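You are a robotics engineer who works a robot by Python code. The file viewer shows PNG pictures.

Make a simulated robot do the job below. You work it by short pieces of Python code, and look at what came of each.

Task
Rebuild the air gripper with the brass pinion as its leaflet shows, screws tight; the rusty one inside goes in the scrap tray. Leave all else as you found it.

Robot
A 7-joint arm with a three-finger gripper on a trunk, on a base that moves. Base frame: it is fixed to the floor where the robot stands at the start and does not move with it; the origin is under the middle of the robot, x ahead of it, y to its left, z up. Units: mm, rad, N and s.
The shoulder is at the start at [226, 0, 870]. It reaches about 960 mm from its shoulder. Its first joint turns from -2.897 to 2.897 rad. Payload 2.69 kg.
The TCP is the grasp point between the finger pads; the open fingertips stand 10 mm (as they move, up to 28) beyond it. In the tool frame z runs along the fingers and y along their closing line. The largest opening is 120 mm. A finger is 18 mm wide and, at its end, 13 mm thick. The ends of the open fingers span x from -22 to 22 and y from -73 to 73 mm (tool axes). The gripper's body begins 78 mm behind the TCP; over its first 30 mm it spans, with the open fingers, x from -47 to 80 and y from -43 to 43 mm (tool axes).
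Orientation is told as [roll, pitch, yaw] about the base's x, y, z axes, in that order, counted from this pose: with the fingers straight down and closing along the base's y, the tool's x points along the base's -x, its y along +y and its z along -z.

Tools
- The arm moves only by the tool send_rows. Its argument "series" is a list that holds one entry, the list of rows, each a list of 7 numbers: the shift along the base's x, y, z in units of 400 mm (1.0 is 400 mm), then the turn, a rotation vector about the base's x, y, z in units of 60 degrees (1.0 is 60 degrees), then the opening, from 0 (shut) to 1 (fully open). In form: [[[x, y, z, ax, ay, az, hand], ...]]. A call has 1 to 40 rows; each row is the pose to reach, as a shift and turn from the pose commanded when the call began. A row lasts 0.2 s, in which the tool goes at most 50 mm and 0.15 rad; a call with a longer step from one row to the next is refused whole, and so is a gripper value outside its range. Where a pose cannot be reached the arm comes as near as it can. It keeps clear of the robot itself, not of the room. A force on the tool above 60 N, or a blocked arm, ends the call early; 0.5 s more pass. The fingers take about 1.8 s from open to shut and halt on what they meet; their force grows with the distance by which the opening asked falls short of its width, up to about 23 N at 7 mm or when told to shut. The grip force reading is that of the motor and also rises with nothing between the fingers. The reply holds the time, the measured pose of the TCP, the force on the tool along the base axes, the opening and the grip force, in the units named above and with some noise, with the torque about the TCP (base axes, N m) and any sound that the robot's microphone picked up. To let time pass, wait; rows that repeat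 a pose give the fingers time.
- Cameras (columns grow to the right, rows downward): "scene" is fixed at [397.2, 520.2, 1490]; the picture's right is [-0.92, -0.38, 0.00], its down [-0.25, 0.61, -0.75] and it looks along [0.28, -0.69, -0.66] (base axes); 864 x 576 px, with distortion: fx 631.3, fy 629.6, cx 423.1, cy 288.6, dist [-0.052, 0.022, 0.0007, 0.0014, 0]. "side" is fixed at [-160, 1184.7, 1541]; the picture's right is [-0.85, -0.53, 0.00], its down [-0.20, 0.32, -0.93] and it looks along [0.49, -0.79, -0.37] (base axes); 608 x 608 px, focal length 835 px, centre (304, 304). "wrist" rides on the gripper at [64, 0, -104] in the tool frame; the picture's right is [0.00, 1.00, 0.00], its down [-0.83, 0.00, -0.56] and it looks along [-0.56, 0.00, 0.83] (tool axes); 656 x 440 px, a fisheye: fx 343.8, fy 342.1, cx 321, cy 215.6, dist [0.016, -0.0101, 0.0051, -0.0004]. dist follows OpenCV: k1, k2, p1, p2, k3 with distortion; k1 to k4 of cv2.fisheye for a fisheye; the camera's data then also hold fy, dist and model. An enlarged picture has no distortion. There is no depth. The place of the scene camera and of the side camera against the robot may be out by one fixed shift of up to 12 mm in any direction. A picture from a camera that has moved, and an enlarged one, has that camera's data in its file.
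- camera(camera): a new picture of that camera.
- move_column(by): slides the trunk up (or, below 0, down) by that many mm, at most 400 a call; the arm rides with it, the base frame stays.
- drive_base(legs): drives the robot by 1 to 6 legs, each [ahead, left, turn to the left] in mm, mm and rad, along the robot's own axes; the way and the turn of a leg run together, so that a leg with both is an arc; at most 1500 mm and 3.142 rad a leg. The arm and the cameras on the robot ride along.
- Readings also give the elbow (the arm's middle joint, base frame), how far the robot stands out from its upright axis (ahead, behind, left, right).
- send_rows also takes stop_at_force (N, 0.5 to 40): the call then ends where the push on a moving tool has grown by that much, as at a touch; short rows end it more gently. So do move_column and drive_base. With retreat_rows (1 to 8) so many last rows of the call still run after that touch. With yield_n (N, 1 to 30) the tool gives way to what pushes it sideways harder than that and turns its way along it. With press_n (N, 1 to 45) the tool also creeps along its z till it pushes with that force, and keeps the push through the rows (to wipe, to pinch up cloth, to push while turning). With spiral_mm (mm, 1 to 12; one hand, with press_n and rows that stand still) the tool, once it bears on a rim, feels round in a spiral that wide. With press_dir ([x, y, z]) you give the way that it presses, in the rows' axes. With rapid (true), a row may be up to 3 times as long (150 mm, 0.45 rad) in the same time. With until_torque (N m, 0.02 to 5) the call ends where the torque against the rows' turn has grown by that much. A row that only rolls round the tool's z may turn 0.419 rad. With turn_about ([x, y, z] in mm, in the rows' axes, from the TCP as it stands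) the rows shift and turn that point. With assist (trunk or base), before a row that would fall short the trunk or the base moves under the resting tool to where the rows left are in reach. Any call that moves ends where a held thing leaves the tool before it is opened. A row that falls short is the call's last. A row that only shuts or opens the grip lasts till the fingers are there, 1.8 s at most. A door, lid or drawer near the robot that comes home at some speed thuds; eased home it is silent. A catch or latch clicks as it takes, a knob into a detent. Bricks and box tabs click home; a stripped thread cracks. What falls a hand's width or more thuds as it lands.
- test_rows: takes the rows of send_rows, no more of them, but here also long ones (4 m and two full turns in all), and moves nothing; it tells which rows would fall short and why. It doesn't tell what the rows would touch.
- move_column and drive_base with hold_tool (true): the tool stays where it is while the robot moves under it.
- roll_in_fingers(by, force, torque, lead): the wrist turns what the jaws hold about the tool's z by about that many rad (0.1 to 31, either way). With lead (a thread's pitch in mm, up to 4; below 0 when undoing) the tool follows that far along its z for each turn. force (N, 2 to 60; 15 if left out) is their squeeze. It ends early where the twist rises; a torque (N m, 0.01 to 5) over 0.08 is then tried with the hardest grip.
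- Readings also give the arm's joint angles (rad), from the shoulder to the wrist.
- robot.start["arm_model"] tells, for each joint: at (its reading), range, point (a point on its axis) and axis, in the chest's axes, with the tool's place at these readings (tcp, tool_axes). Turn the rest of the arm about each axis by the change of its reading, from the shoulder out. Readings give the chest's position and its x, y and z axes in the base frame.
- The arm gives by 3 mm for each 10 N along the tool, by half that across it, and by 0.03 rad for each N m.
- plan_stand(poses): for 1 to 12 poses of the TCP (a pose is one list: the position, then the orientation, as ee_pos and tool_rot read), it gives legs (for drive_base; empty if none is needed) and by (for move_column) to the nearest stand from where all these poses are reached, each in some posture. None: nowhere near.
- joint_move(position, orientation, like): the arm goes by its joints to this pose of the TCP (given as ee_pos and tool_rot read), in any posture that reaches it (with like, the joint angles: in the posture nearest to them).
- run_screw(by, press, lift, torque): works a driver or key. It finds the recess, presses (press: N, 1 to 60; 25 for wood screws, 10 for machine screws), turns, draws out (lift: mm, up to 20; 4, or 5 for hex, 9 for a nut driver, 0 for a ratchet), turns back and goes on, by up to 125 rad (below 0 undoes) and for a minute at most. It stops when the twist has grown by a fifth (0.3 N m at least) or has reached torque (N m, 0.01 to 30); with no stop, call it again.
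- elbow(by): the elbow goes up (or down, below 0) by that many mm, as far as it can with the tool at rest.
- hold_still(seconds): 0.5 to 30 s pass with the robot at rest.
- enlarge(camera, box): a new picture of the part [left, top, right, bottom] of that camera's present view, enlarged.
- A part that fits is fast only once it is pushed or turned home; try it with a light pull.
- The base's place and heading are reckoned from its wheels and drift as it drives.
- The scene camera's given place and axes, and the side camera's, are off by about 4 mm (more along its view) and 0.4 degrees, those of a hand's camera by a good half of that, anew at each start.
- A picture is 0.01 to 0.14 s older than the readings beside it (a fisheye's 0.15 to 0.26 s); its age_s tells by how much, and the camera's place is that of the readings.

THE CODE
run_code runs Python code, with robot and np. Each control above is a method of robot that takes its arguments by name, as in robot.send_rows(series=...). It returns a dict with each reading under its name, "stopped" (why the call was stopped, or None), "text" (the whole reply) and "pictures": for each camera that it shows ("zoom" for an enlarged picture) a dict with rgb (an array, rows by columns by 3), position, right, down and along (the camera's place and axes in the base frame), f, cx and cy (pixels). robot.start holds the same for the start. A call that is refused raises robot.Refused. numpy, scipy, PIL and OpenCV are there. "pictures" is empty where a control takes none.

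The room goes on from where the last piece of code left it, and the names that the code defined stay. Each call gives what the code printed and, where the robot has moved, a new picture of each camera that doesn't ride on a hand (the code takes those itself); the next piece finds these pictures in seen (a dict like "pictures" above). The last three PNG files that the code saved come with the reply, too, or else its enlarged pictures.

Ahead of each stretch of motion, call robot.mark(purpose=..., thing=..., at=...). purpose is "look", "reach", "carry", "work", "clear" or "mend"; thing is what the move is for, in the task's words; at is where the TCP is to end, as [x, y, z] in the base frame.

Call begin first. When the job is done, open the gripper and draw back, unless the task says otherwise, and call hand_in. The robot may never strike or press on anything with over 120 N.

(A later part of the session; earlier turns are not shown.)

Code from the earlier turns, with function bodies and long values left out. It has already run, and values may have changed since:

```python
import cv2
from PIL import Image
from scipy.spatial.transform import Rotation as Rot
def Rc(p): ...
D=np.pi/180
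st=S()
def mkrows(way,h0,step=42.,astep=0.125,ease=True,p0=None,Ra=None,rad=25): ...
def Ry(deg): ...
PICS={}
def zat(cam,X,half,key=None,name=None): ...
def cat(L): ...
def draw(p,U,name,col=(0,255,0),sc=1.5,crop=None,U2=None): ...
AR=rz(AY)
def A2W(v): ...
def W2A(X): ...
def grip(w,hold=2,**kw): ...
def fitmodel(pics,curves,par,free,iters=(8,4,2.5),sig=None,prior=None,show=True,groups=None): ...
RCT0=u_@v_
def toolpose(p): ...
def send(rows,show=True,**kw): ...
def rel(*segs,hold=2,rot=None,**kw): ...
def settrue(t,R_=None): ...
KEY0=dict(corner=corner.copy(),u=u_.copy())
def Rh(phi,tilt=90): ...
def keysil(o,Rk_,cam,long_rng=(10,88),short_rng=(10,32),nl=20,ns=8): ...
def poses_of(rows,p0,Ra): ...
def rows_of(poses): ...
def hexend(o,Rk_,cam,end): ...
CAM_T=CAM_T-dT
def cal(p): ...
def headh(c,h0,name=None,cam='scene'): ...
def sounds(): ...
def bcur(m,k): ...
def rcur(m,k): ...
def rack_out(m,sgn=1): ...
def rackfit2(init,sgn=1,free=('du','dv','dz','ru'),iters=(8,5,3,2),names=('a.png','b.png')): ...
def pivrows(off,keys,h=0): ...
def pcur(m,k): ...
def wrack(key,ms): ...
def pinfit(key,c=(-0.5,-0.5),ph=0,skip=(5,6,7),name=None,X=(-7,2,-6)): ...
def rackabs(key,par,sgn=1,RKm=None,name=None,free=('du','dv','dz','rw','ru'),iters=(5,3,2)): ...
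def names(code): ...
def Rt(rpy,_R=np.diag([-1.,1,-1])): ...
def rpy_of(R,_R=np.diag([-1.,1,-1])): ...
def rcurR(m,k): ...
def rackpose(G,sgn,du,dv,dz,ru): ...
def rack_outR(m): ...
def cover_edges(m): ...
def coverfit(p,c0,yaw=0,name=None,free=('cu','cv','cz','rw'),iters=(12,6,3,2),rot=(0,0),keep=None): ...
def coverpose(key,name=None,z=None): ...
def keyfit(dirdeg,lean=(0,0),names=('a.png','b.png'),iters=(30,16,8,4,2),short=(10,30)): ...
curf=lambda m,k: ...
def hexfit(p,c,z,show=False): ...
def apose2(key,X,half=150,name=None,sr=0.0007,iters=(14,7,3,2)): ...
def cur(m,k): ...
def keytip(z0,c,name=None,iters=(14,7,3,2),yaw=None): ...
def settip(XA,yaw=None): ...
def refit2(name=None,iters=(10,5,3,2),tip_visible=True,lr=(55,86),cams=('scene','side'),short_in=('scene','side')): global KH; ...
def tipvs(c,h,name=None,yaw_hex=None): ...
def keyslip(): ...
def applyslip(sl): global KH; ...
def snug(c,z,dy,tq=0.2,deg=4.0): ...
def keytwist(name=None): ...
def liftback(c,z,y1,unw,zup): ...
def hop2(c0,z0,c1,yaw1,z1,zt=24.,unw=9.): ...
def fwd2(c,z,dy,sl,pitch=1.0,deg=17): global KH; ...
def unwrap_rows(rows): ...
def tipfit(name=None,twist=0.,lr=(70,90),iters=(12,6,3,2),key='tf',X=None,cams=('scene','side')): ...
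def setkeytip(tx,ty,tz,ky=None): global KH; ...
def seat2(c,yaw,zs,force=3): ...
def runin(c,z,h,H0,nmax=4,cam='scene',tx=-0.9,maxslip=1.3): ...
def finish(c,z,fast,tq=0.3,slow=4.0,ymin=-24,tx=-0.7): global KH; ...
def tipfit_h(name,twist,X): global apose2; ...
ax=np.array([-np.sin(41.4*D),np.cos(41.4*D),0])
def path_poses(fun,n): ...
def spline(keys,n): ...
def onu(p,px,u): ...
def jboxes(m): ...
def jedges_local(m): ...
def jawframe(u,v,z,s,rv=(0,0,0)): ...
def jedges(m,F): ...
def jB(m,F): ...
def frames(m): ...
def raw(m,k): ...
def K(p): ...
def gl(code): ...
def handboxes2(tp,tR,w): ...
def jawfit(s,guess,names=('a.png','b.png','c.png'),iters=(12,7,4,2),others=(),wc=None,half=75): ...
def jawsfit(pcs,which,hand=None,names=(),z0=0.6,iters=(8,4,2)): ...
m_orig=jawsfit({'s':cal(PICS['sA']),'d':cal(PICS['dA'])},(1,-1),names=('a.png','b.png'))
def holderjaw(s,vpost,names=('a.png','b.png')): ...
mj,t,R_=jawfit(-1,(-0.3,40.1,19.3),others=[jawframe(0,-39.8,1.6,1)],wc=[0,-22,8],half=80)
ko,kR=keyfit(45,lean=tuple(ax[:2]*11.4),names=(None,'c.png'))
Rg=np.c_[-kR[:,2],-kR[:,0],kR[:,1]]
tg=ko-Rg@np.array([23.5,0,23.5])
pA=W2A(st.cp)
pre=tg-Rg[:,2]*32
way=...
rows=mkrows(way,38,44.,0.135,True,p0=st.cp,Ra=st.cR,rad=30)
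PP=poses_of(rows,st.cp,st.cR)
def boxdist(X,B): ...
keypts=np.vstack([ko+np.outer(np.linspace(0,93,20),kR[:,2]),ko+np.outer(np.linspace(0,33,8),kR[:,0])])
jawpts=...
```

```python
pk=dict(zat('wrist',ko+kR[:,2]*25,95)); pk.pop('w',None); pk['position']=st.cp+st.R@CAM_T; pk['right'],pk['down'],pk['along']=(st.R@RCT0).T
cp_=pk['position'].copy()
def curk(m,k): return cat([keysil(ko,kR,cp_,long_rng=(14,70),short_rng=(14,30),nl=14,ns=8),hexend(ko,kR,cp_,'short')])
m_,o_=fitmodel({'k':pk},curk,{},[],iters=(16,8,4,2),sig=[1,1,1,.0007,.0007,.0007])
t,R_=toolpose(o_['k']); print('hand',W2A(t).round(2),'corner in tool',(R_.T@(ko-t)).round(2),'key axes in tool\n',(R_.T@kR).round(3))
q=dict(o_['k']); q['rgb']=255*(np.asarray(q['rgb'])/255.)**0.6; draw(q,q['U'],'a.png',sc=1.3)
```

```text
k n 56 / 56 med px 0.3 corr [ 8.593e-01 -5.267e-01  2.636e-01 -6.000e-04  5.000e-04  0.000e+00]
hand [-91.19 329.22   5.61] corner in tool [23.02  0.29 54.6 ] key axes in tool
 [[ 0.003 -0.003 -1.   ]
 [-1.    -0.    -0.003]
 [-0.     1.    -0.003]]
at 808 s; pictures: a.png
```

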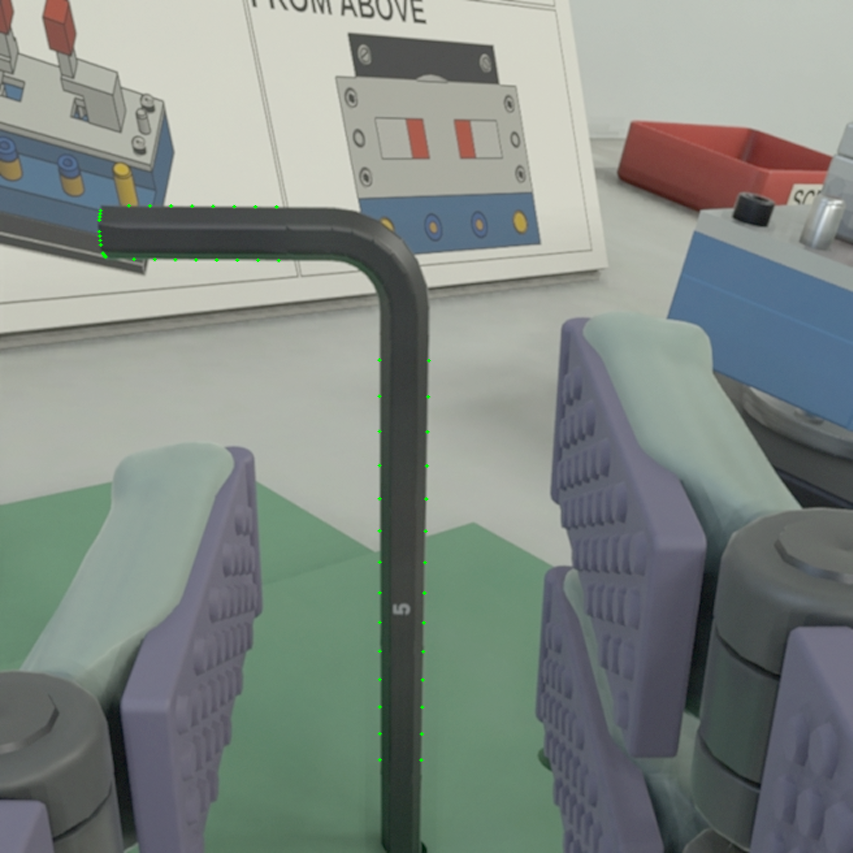

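```python
settrue(t,st.cR); d=AR.T@(R_@np.array([-0.3,0.3,31.6]))
rel((d*0.8,9,19),(d,4,14),hold=0,show=False)
grip(0,hold=1)
pk=zat('wrist',ko+kR[:,2]*25,70); Image.fromarray((255*(np.asarray(pk['rgb'])/255.)**0.6).astype(np.uint8)).save('a.png')
zat('scene',ko+kR[:,2]*25,40,name='b.png'); zat('side',ko+kR[:,2]*25,60,name='c.png')
```

```text
t 809.9 cmdA [-70.4 305.4   5.7] eeA [-70.1 307.5   4.6] camA [-69.2 306.    3.7] rpy [  92.53   78.55 -132.01] cmd [  92.14   78.56 -132.53] 
  FA [0.1 0.3 0. ] MA [-0.   -0.02  0.01] w 6.3 g 22.5 stop None | []
at 810 s; pictures: scene, side, a.png, b.png, c.png
```

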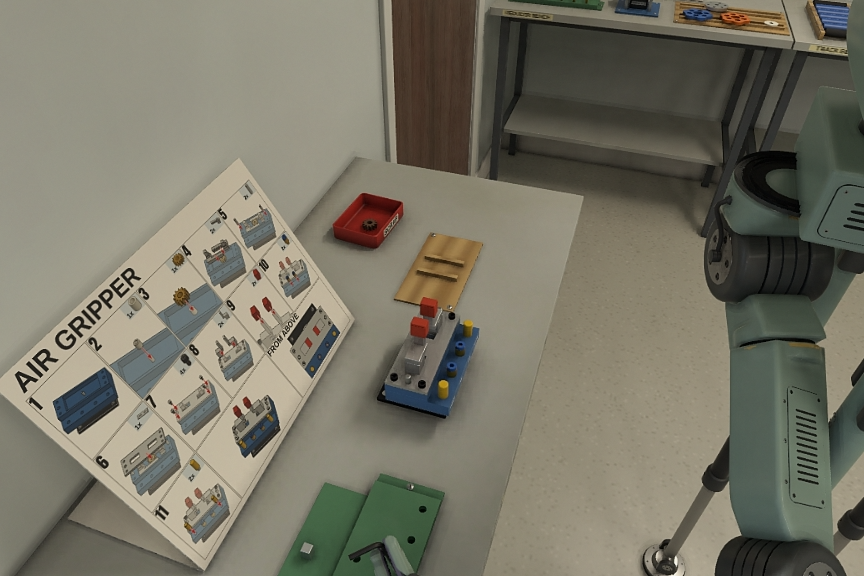

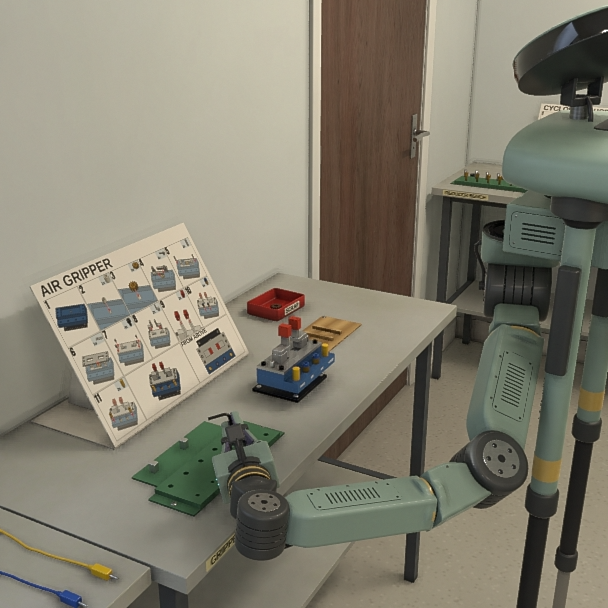

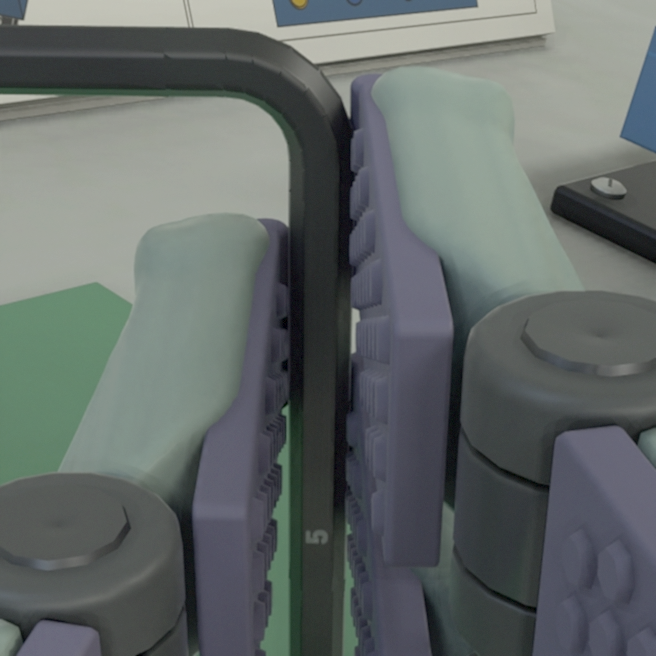

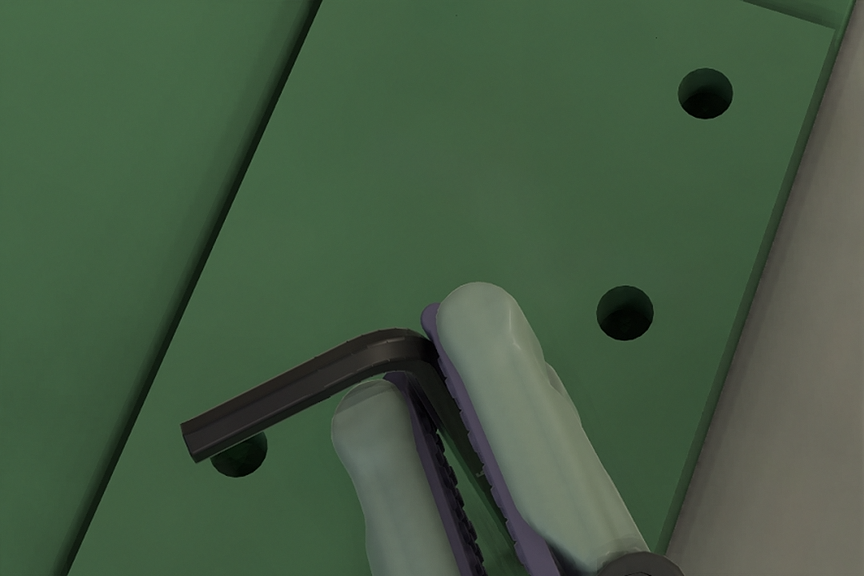

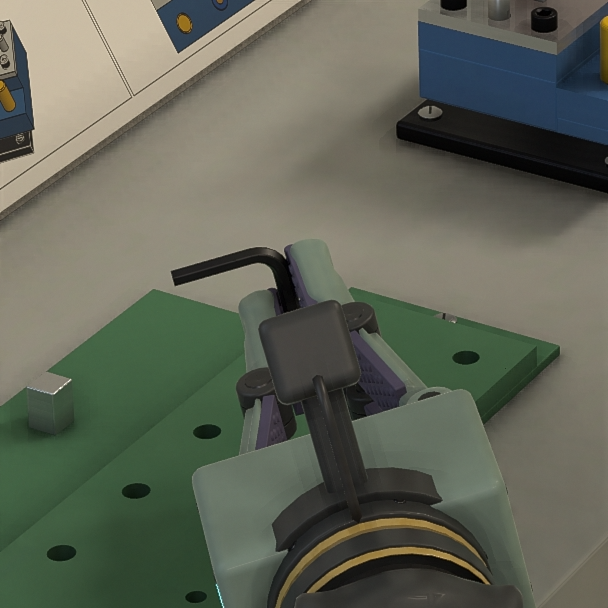

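```python
Rf=Ry(115.5); KEYF=np.array(KEY0['corner'])-Rf@np.array([23.3,0,0]); KEYF[2]=827.3; print(KEYF)
p0_=st.cp.copy(); xh=st.cR[:,0]
tipw=ko+kR[:,2]*89
Ru=Rot.from_rotvec(-AR@ax*2.5*D).as_matrix(); p1=tipw+Ru@(p0_-tipw); R1=Ru@st.cR; xh=R1[:,0]
P=[(p0_*0.4+p1*0.6+xh*1.5,Rot.from_rotvec(-AR@ax*1.5*D).as_matrix()@st.cR,0),(p1+xh*5,R1,0),(p1+xh*11,R1,0),(p1+xh*20,R1,0)]
way=[(p1+xh*45,Rh(-45,88),0),((562,195,985),Rh(-45,70),0),((618,35,1035),Rh(-49,40),0),((738,-142,985),Ry(122),0),((864,-199,885),Rf,0),(KEYF+[0,0,12],Rf,0)]
P+=poses_of(mkrows(way,0,42.,0.125,True,p0=P[-1][0],Ra=P[-1][1],rad=35),P[-1][0],P[-1][1])
rows=rows_of(P+[P[-1]]*3); print(len(rows),robot.test_rows(series=[rows])['text'])
kin=np.vstack([np.c_[np.linspace(23.3,-70,12),np.zeros(12),np.full(12,23)],np.c_[np.full(5,23.3),np.linspace(0,-33,5),np.full(5,23)]])
leaf=np.array([[750+150*f_,y_,800+270*f_] for f_ in np.linspace(0,1,15) for y_ in np.linspace(-70,340,22)]+[[x_,-70,803] for x_ in np.linspace(750,920,10)])
tray=np.array([[x_,-266,833] for x_ in np.linspace(808,899,10)])
from scipy.spatial.distance import cdist
for p_,R__,h_ in P:
    B_=handboxes2(p_,R__,6)+[(R__,p_,[40,-30,-150],[100,30,-78])]; kw_=p_+kin@R__.T
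    print(p_.round(0),'jaws',round(min(boxdist(jawpts,B_),cdist(kw_,jawpts).min())),'leaf',round(min(boxdist(leaf,B_),cdist(kw_,leaf).min())),'tray',round(min(boxdist(tray,B_),cdist(kw_,tray).min())),'keylow',round(kw_[:,2].min()))
zat('scene',KEYF+[0,0,-25],90,name='a.png')
```

```text
[ 874.80635795 -201.44041284  827.3       ]
29 every row is in reach
[532. 272. 874.] jaws 227 leaf 196 tray 570 keylow 805
[532. 271. 877.] jaws 227 leaf 197 tray 570 keylow 808
[532. 272. 883.] jaws 227 leaf 199 tray 571 keylow 814
[533. 273. 892.] jaws 227 leaf 201 tray 572 keylow 823
[534. 274. 898.] jaws 228 leaf 203 tray 573 keylow 829
[536. 272. 911.] jaws 226 leaf 205 tray 572 keylow 841
[542. 256. 933.] jaws 211 leaf 206 tray 560 keylow 861
[552. 227. 958.] jaws 187 leaf 211 tray 537 keylow 884
[562. 196. 980.] jaws 164 leaf 217 tray 510 keylow 906
[573. 162. 995.] jaws 140 leaf 214 tray 480 keylow 922
[ 586.  126. 1006.] jaws 116 leaf 207 tray 447 keylow 935
[ 599.   90. 1018.] jaws 91 leaf 199 tray 416 keylow 949
[ 612.   55. 1028.] jaws 73 leaf 191 tray 387 keylow 963
[ 628.   22. 1030.] jaws 62 leaf 176 tray 355 keylow 969
[ 647.   -8. 1023.] jaws 48 leaf 154 tray 321 keylow 968
[ 667.  -38. 1014.] jaws 34 leaf 132 tray 286 keylow 965
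[ 687.  -67. 1006.] jaws 38 leaf 110 tray 253 keylow 964
[707. -96. 998.] jaws 48 leaf 93 tray 220 keylow 963
[ 728. -125.  989.] jaws 65 leaf 87 tray 188 keylow 961
[ 752. -147.  973.] jaws 90 leaf 84 tray 155 keylow 950
[ 781. -161.  951.] jaws 118 leaf 72 tray 121 keylow 928
[ 810. -175.  928.] jaws 146 leaf 50 tray 91 keylow 905
[ 840. -188.  904.] jaws 179 leaf 53 tray 65 keylow 881
[ 862. -197.  875.] jaws 196 leaf 63 tray 43 keylow 852
[ 872. -201.  852.] jaws 201 leaf 66 tray 37 keylow 829
[ 875. -201.  839.] jaws 202 leaf 67 tray 34 keylow 816
at 810 s; pictures: scene, side, a.png
```

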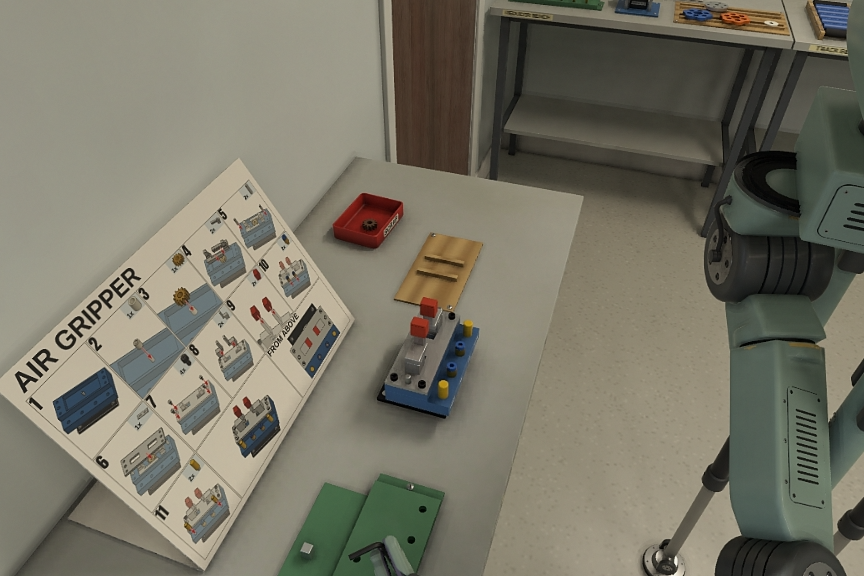

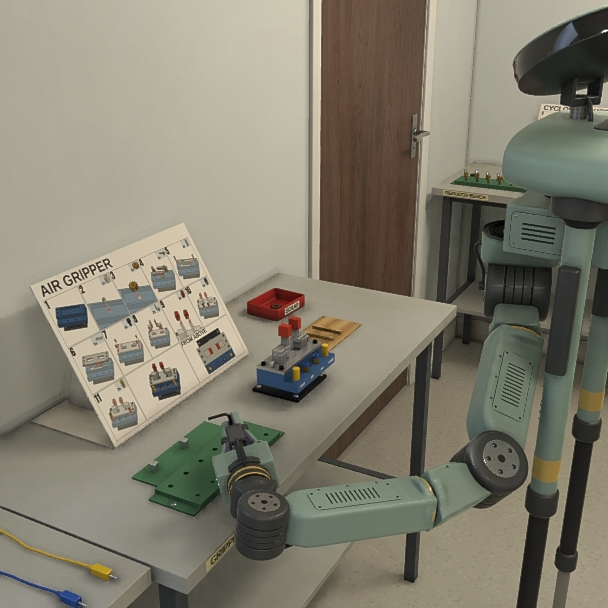

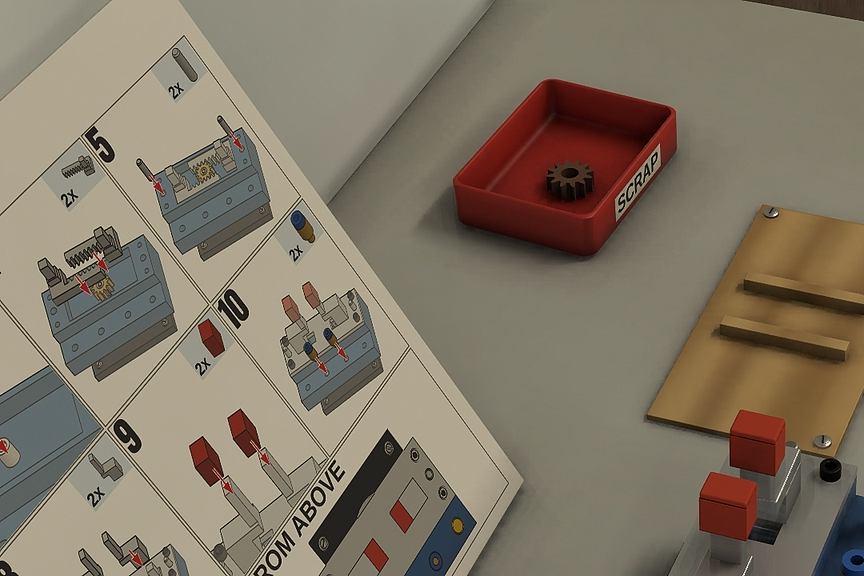

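```python
robot.mark(purpose='carry',thing='hex key',at=[float(x) for x in KEYF])
send(rows); print(sounds(),st.q,st.p)
zat('wrist',st.cp+[0,0,-25],100,name='a.png'); zat('scene',KEYF+[0,0,-15],60,name='b.png'); zat('side',KEYF+[0,0,-15],70,name='c.png')
```

```text
t 815.8 cmdA [ 240.6 -189.2  -26.9] eeA [ 240.8 -187.1  -27. ] camA [ 241.8 -187.9  -29.5] rpy [1.7000e-01 1.1000e-01 1.1585e+02] cmd [  0.   -0.  115.5] 
  FA [ 0.4 -0.2 -0.3] MA [-0.02 -0.01  0.01] w 6.3 g 22.0 stop None | []
[] [-0.565  1.737  1.682  1.215  1.374  1.525  0.48 ] [ 874.8 -199.3  839.2]
at 816 s; pictures: scene, side, a.png, b.png, c.png
```

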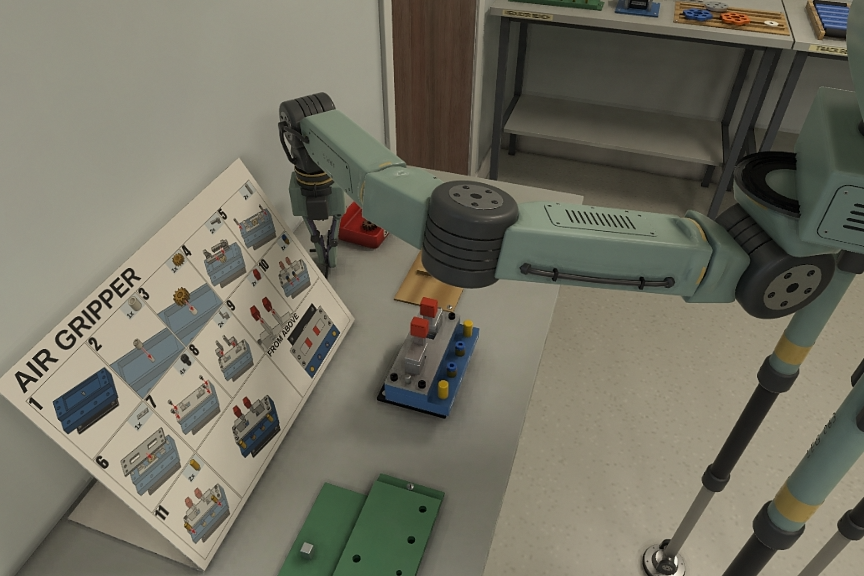

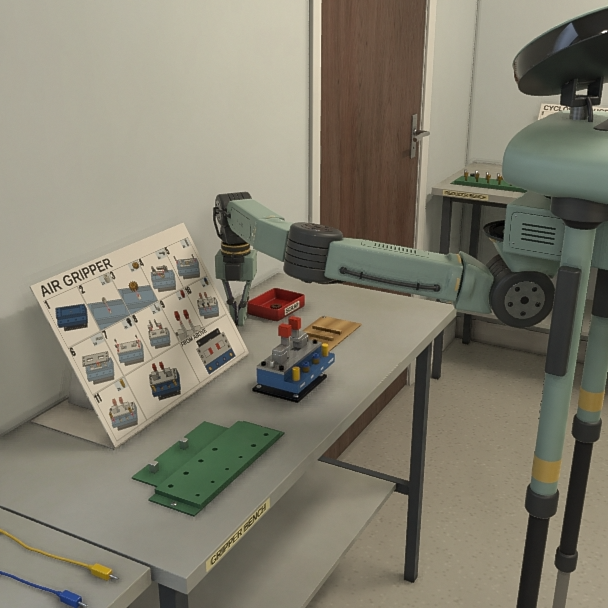

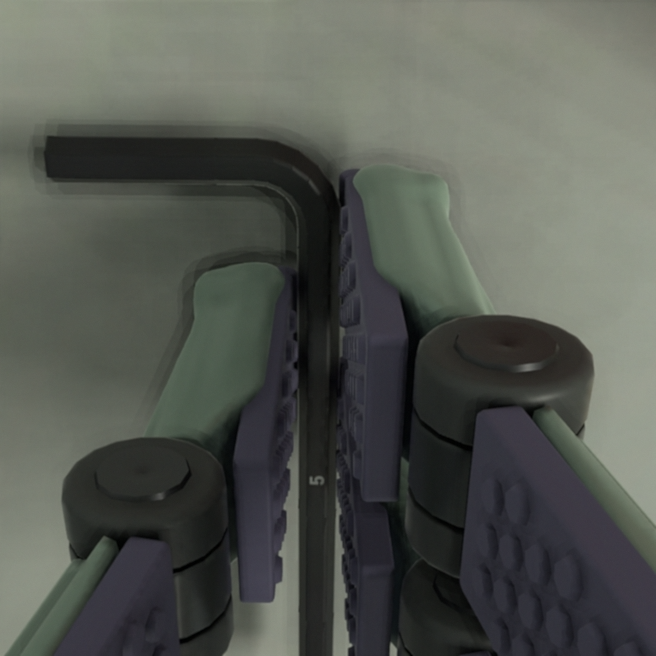

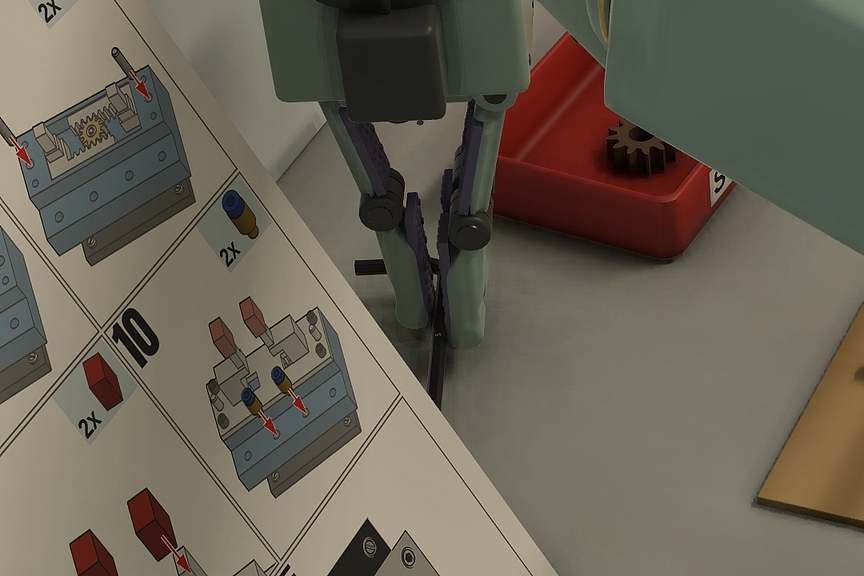

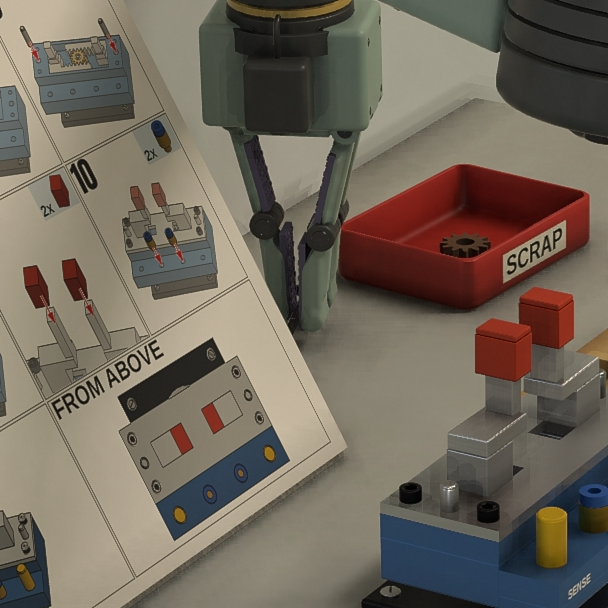

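```python
r=rel(((0,0,-8),2.7),((0,0,-15),0.9),hold=1,stop_at_force=2.5); print(st.p)
zat('wrist',st.cp+[0,0,-25],100,name='a.png')
```

```text
t 818.5 cmdA [ 241.3 -188.1  -39.7] eeA [ 240.9 -188.2  -39.2] camA [ 241.6 -187.9  -40.2] rpy [1.7000e-01 1.1000e-01 1.1585e+02] cmd [1.7000e-01 1.1000e-01 1.1585e+02] 
  FA [0.3 0.5 0. ] MA [ 0.01 -0.03  0.01] w 6.3 g 22.2 stop stopped in row 11: the force on the tool changed by as much as was asked; the commanded pose now lies on the row's line, as far along as the tool got | ["stopped in row 11: the force on the tool changed by as much as was asked; the commanded pose now lies on the row's line, as far along as the tool got"]
[ 875.  -200.4  827. ]
at 819 s; pictures: scene, side, a.png
```

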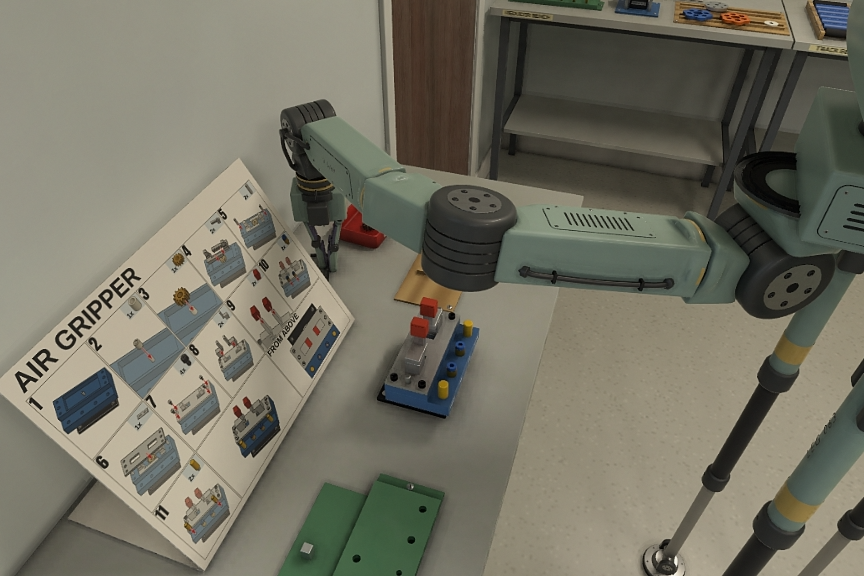

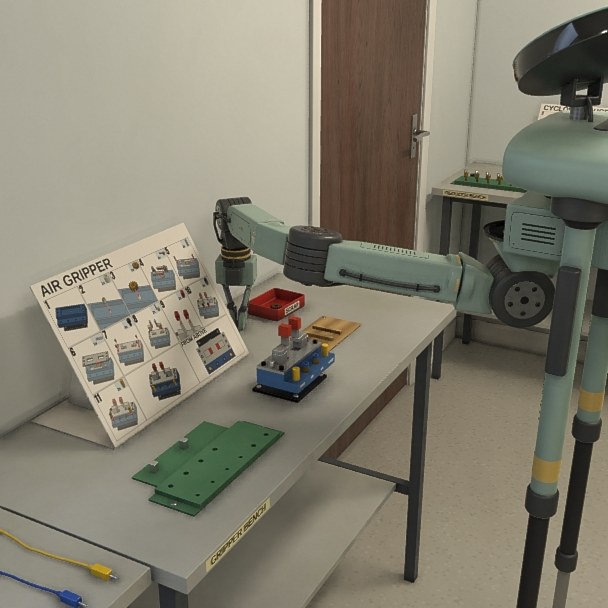

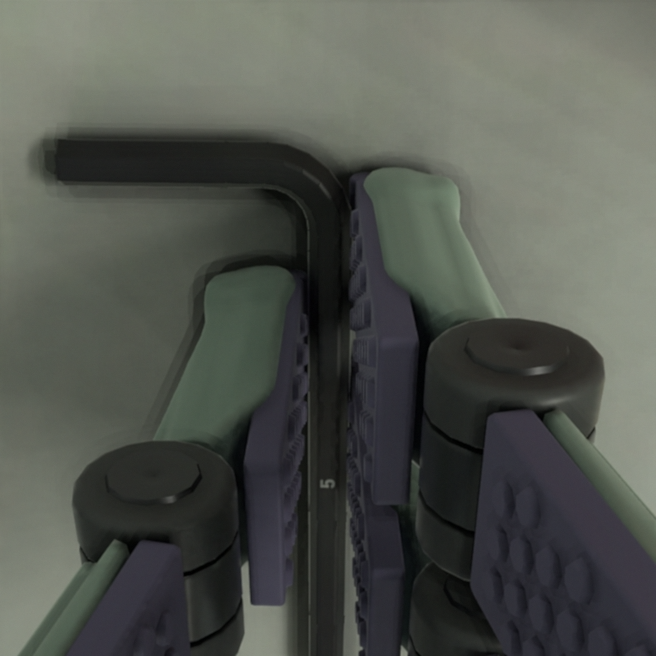

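```python
endp=np.array([690.,-225,1020])
robot.mark(purpose='clear',thing='hex key',at=[float(x) for x in endp])
P=[(st.cp,st.cR,18),(st.cp+[0,0,3],st.cR,22)]
P+=poses_of(mkrows([(st.cp+[-4,0,50],None,40),((800,-210,960),None,90),(endp,None,120)],22,38.,0.125,True,p0=P[-1][0],Ra=st.cR,rad=30),P[-1][0],st.cR)
rows=rows_of(P+[P[-1]]*3); print(len(rows),robot.test_rows(series=[rows])['text'])
for p_,R__,h_ in P:
    B_=handboxes2(p_,R__,h_)+[(R__,p_,[40,-30,-150],[100,30,-78])]
    print(p_.round(0),round(h_),'leaf',round(boxdist(leaf,B_)),'tray',round(boxdist(tray,B_)))
send(rows); print(sounds())
zat('scene',np.array([860,-200,802.]),75,name='a.png'); zat('side',A2W([0,0,0]),85,name='b.png'); zat('scene',A2W([0,0,5]),75,name='c.png')
```

```text
15 every row is in reach
[ 875. -200.  826.] 18 leaf 65 tray 30
[ 875. -200.  829.] 22 leaf 65 tray 29
[ 874. -200.  841.] 26 leaf 65 tray 33
[ 870. -201.  864.] 36 leaf 65 tray 31
[ 855. -202.  894.] 51 leaf 67 tray 41
[ 833. -205.  921.] 67 leaf 70 tray 63
[ 810. -209.  947.] 83 leaf 83 tray 92
[ 782. -212.  969.] 95 leaf 101 tray 123
[ 752. -217.  986.] 103 leaf 110 tray 140
[ 721. -221. 1003.] 112 leaf 126 tray 157
[ 700. -224. 1014.] 117 leaf 138 tray 170
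[ 690. -225. 1020.] 120 leaf 145 tray 177
t 822.1 cmdA [  54.7 -201.2  153.8] eeA [  54.1 -199.3  153.5] camA [  55.4 -200.3  152.7] rpy [  0.     0.23 115.57] cmd [1.7000e-01 1.1000e-01 1.1585e+02] 
  FA [-0.2  0.1 -0. ] MA [-0.04 -0.03 -0.01] w 120.0 g 0.1 stop None | []
[]
at 822 s; pictures: scene, side, a.png, b.png, c.png
```

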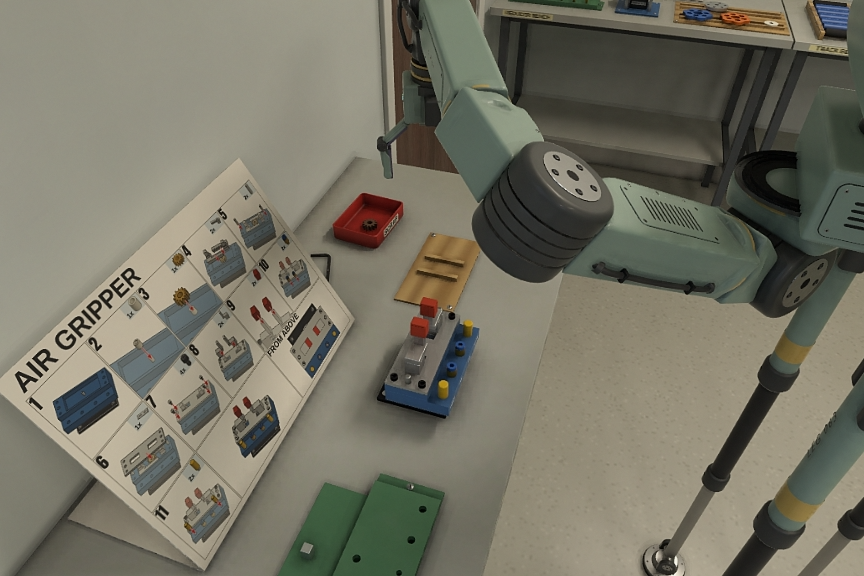

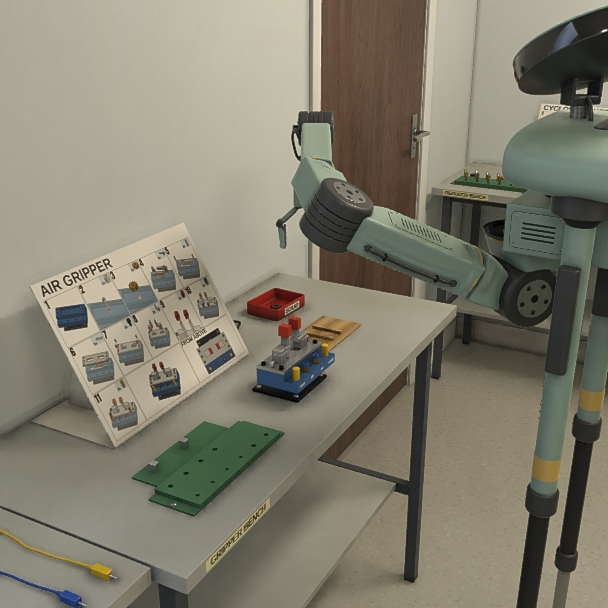

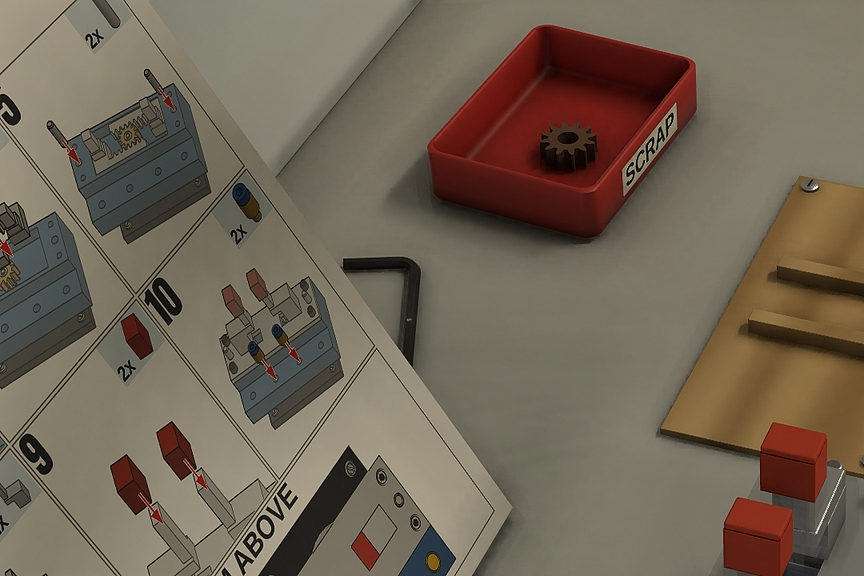

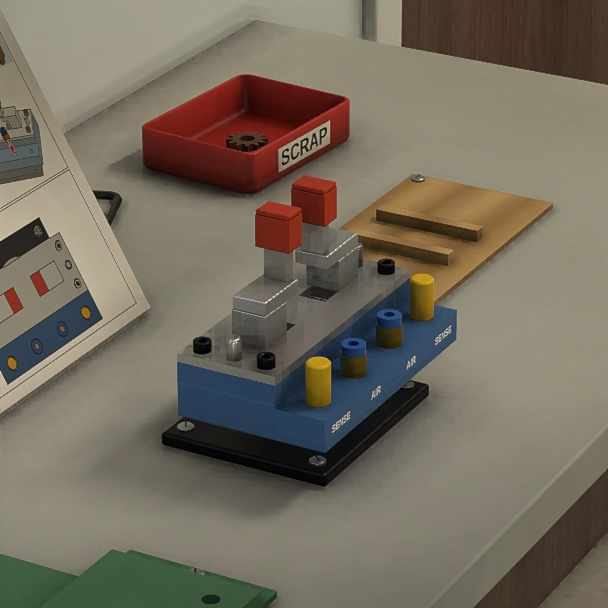

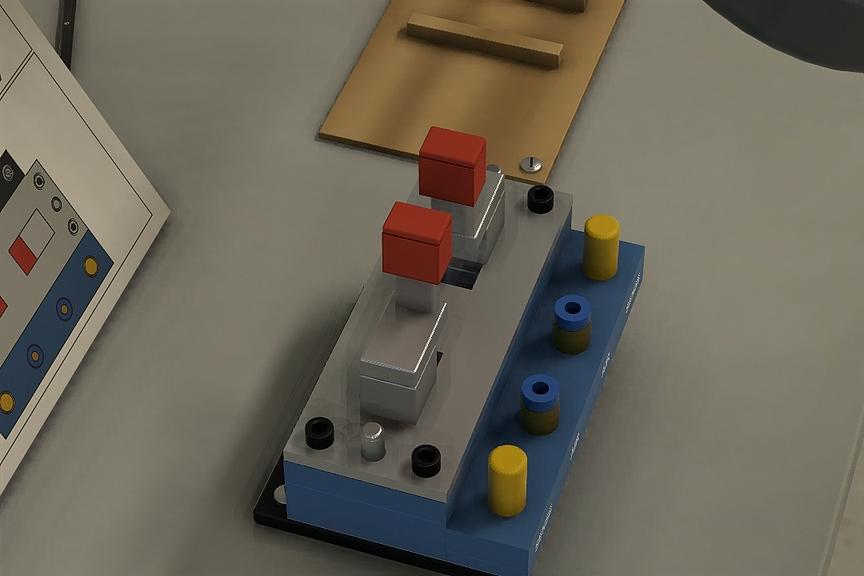

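```python
now={c_:robot.camera(camera=c_)['pictures'][c_] for c_ in('scene','side')}
ims=[]
for c_ in('scene','side'):
    a_=np.asarray(robot.start['pictures'][c_]['rgb'],float); b_=np.asarray(now[c_]['rgb'],float); b_=b_*np.median(a_)/np.median(b_)
    df=np.clip(abs(cv2.GaussianBlur(a_,(0,0),0.8)-cv2.GaussianBlur(b_,(0,0),0.8)).max(2)*4,0,255)
    ims.append(np.hstack([a_,np.dstack([df]*3)]).astype(np.uint8))
Image.fromarray(ims[0]).save('a.png'); Image.fromarray(ims[1]).save('b.png')
for cc in[(19,66),(-19,66),(-19,-66)]: print(cc,headh(np.array(cc,float),-0.25))
m_now=jawsfit({'s':cal(zat('scene',A2W([0,0,15]),70)),'d':cal(zat('side',A2W([0,0,15]),80))},(1,-1),z0=1.5); print({k:round(m_now[k]-m_orig[k],2) for k in m_now})
# same view before and after
def warp(p0,p1):
    H_=K(p1)@Rc(p1)@Rc(p0).T@np.linalg.inv(K(p0)); return cv2.warpPerspective(np.asarray(p0['rgb']).astype(np.uint8),H_,np.asarray(p1['rgb']).shape[1::-1])
pn=zat('scene',A2W([0,0,10]),62); both_=np.hstack([warp(PICS['sA'],pn)[:,150:720],np.asarray(pn['rgb'])[:,150:720]])
Image.fromarray((255*(both_/255.)**0.65).astype(np.uint8)).save('c.png')
```

```text
(19, 66) (np.float64(-0.37), np.float64(-0.07))
(-19, 66) (np.float64(-0.34), np.float64(-0.06))
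(-19, -66) (np.float64(-0.21), np.float64(-0.08))
s n 224 / 238 med px 0.24 corr [-1.060e-02  5.199e-01  2.824e-01  1.000e-04  3.000e-04  7.000e-04]
d n 232 / 233 med px 0.22 corr [ 3.120e-01 -7.159e-01 -3.308e-01  1.000e-04 -3.000e-04 -3.000e-04]
{'u1': 0.243, 'v1': -39.737, 'z1': 1.489, 'a1': 0.061, 'b1': 0.324, 'c1': 0.285, 'u-1': -0.287, 'v-1': 40.712, 'z-1': 1.825, 'a-1': 1.333, 'b-1': 0.242, 'c-1': 0.105}
{'u1': np.float64(0.34), 'v1': np.float64(0.1), 'z1': np.float64(-0.09), 'a1': np.float64(0.96), 'b1': np.float64(0.06), 'c1': np.float64(0.15), 'u-1': np.float64(-0.29), 'v-1': np.float64(0.55), 'z-1': np.float64(0.07), 'a-1': np.float64(0.12), 'b-1': np.float64(0.06), 'c-1': np.float64(0.2)}
at 822 s; pictures: a.png, b.png, c.png
```

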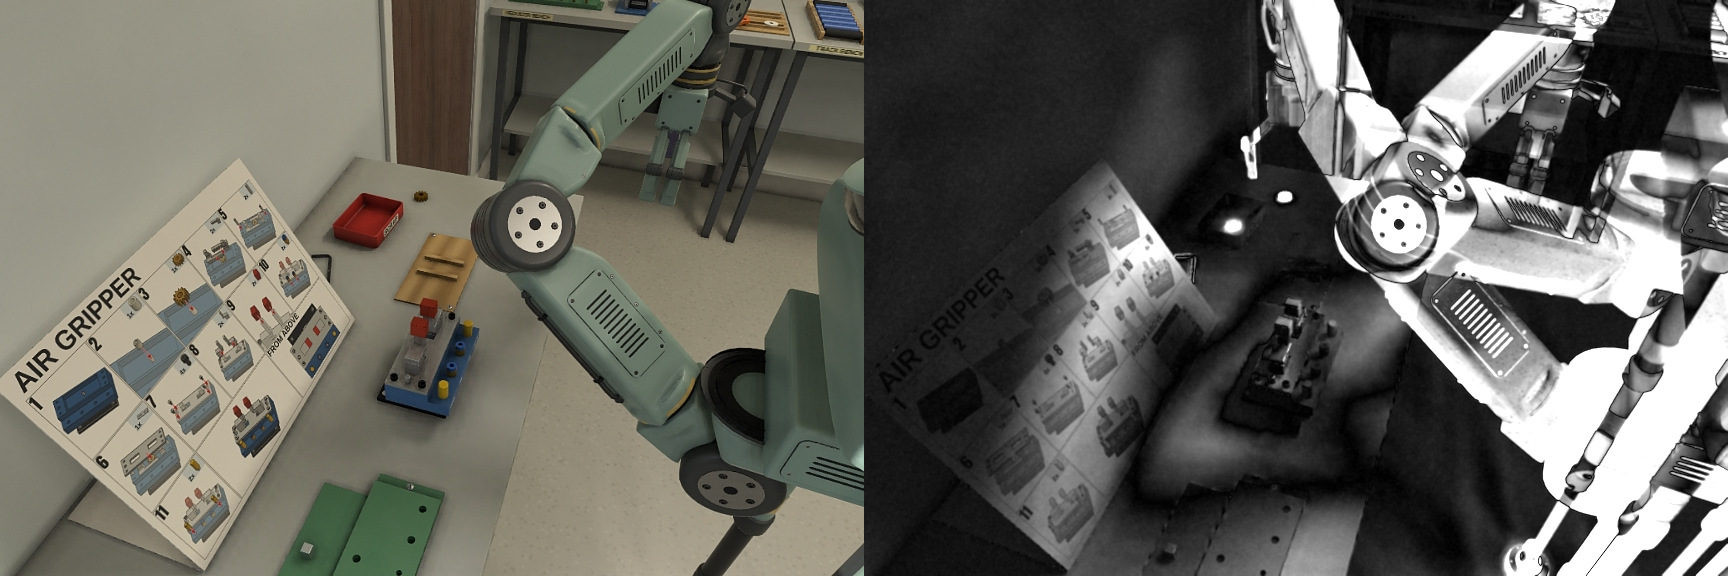

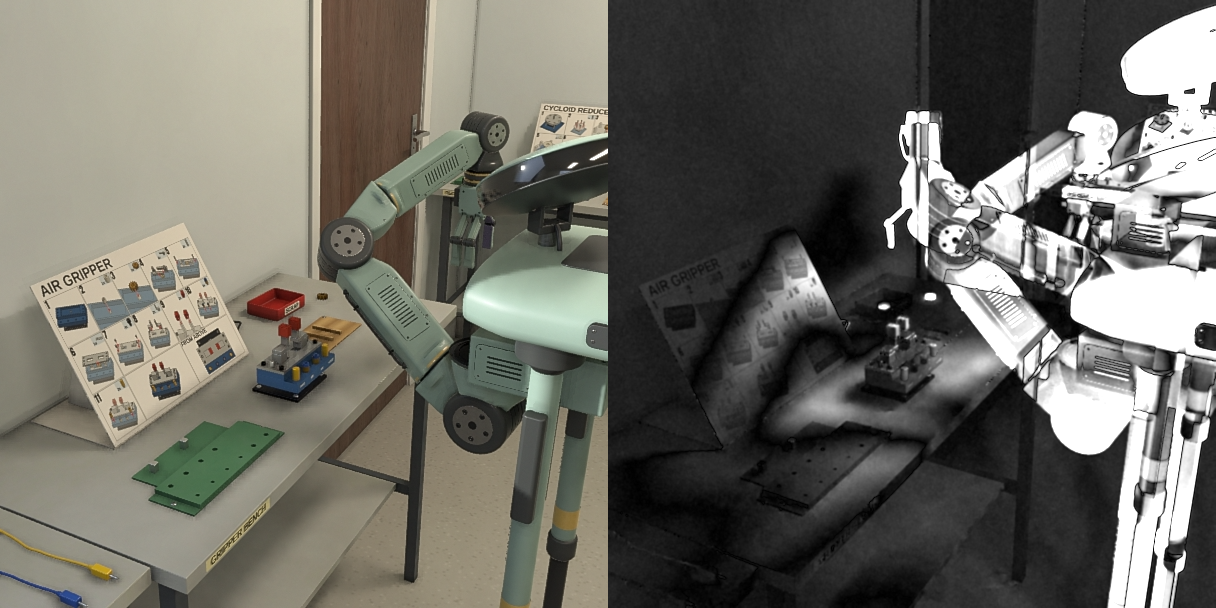

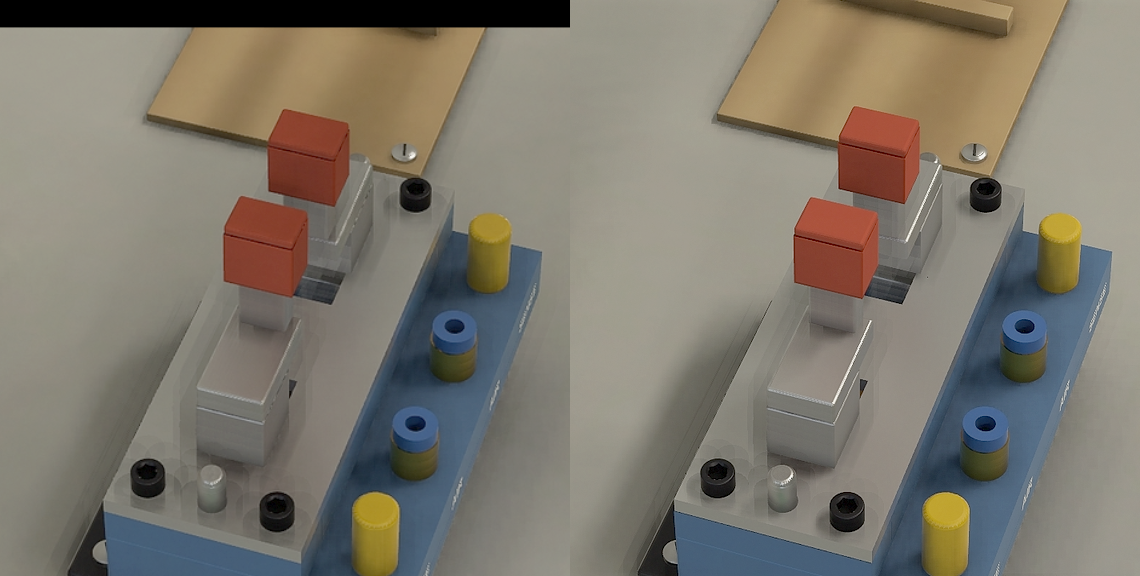

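Request:
hand_in()

```text
Handed in.
```

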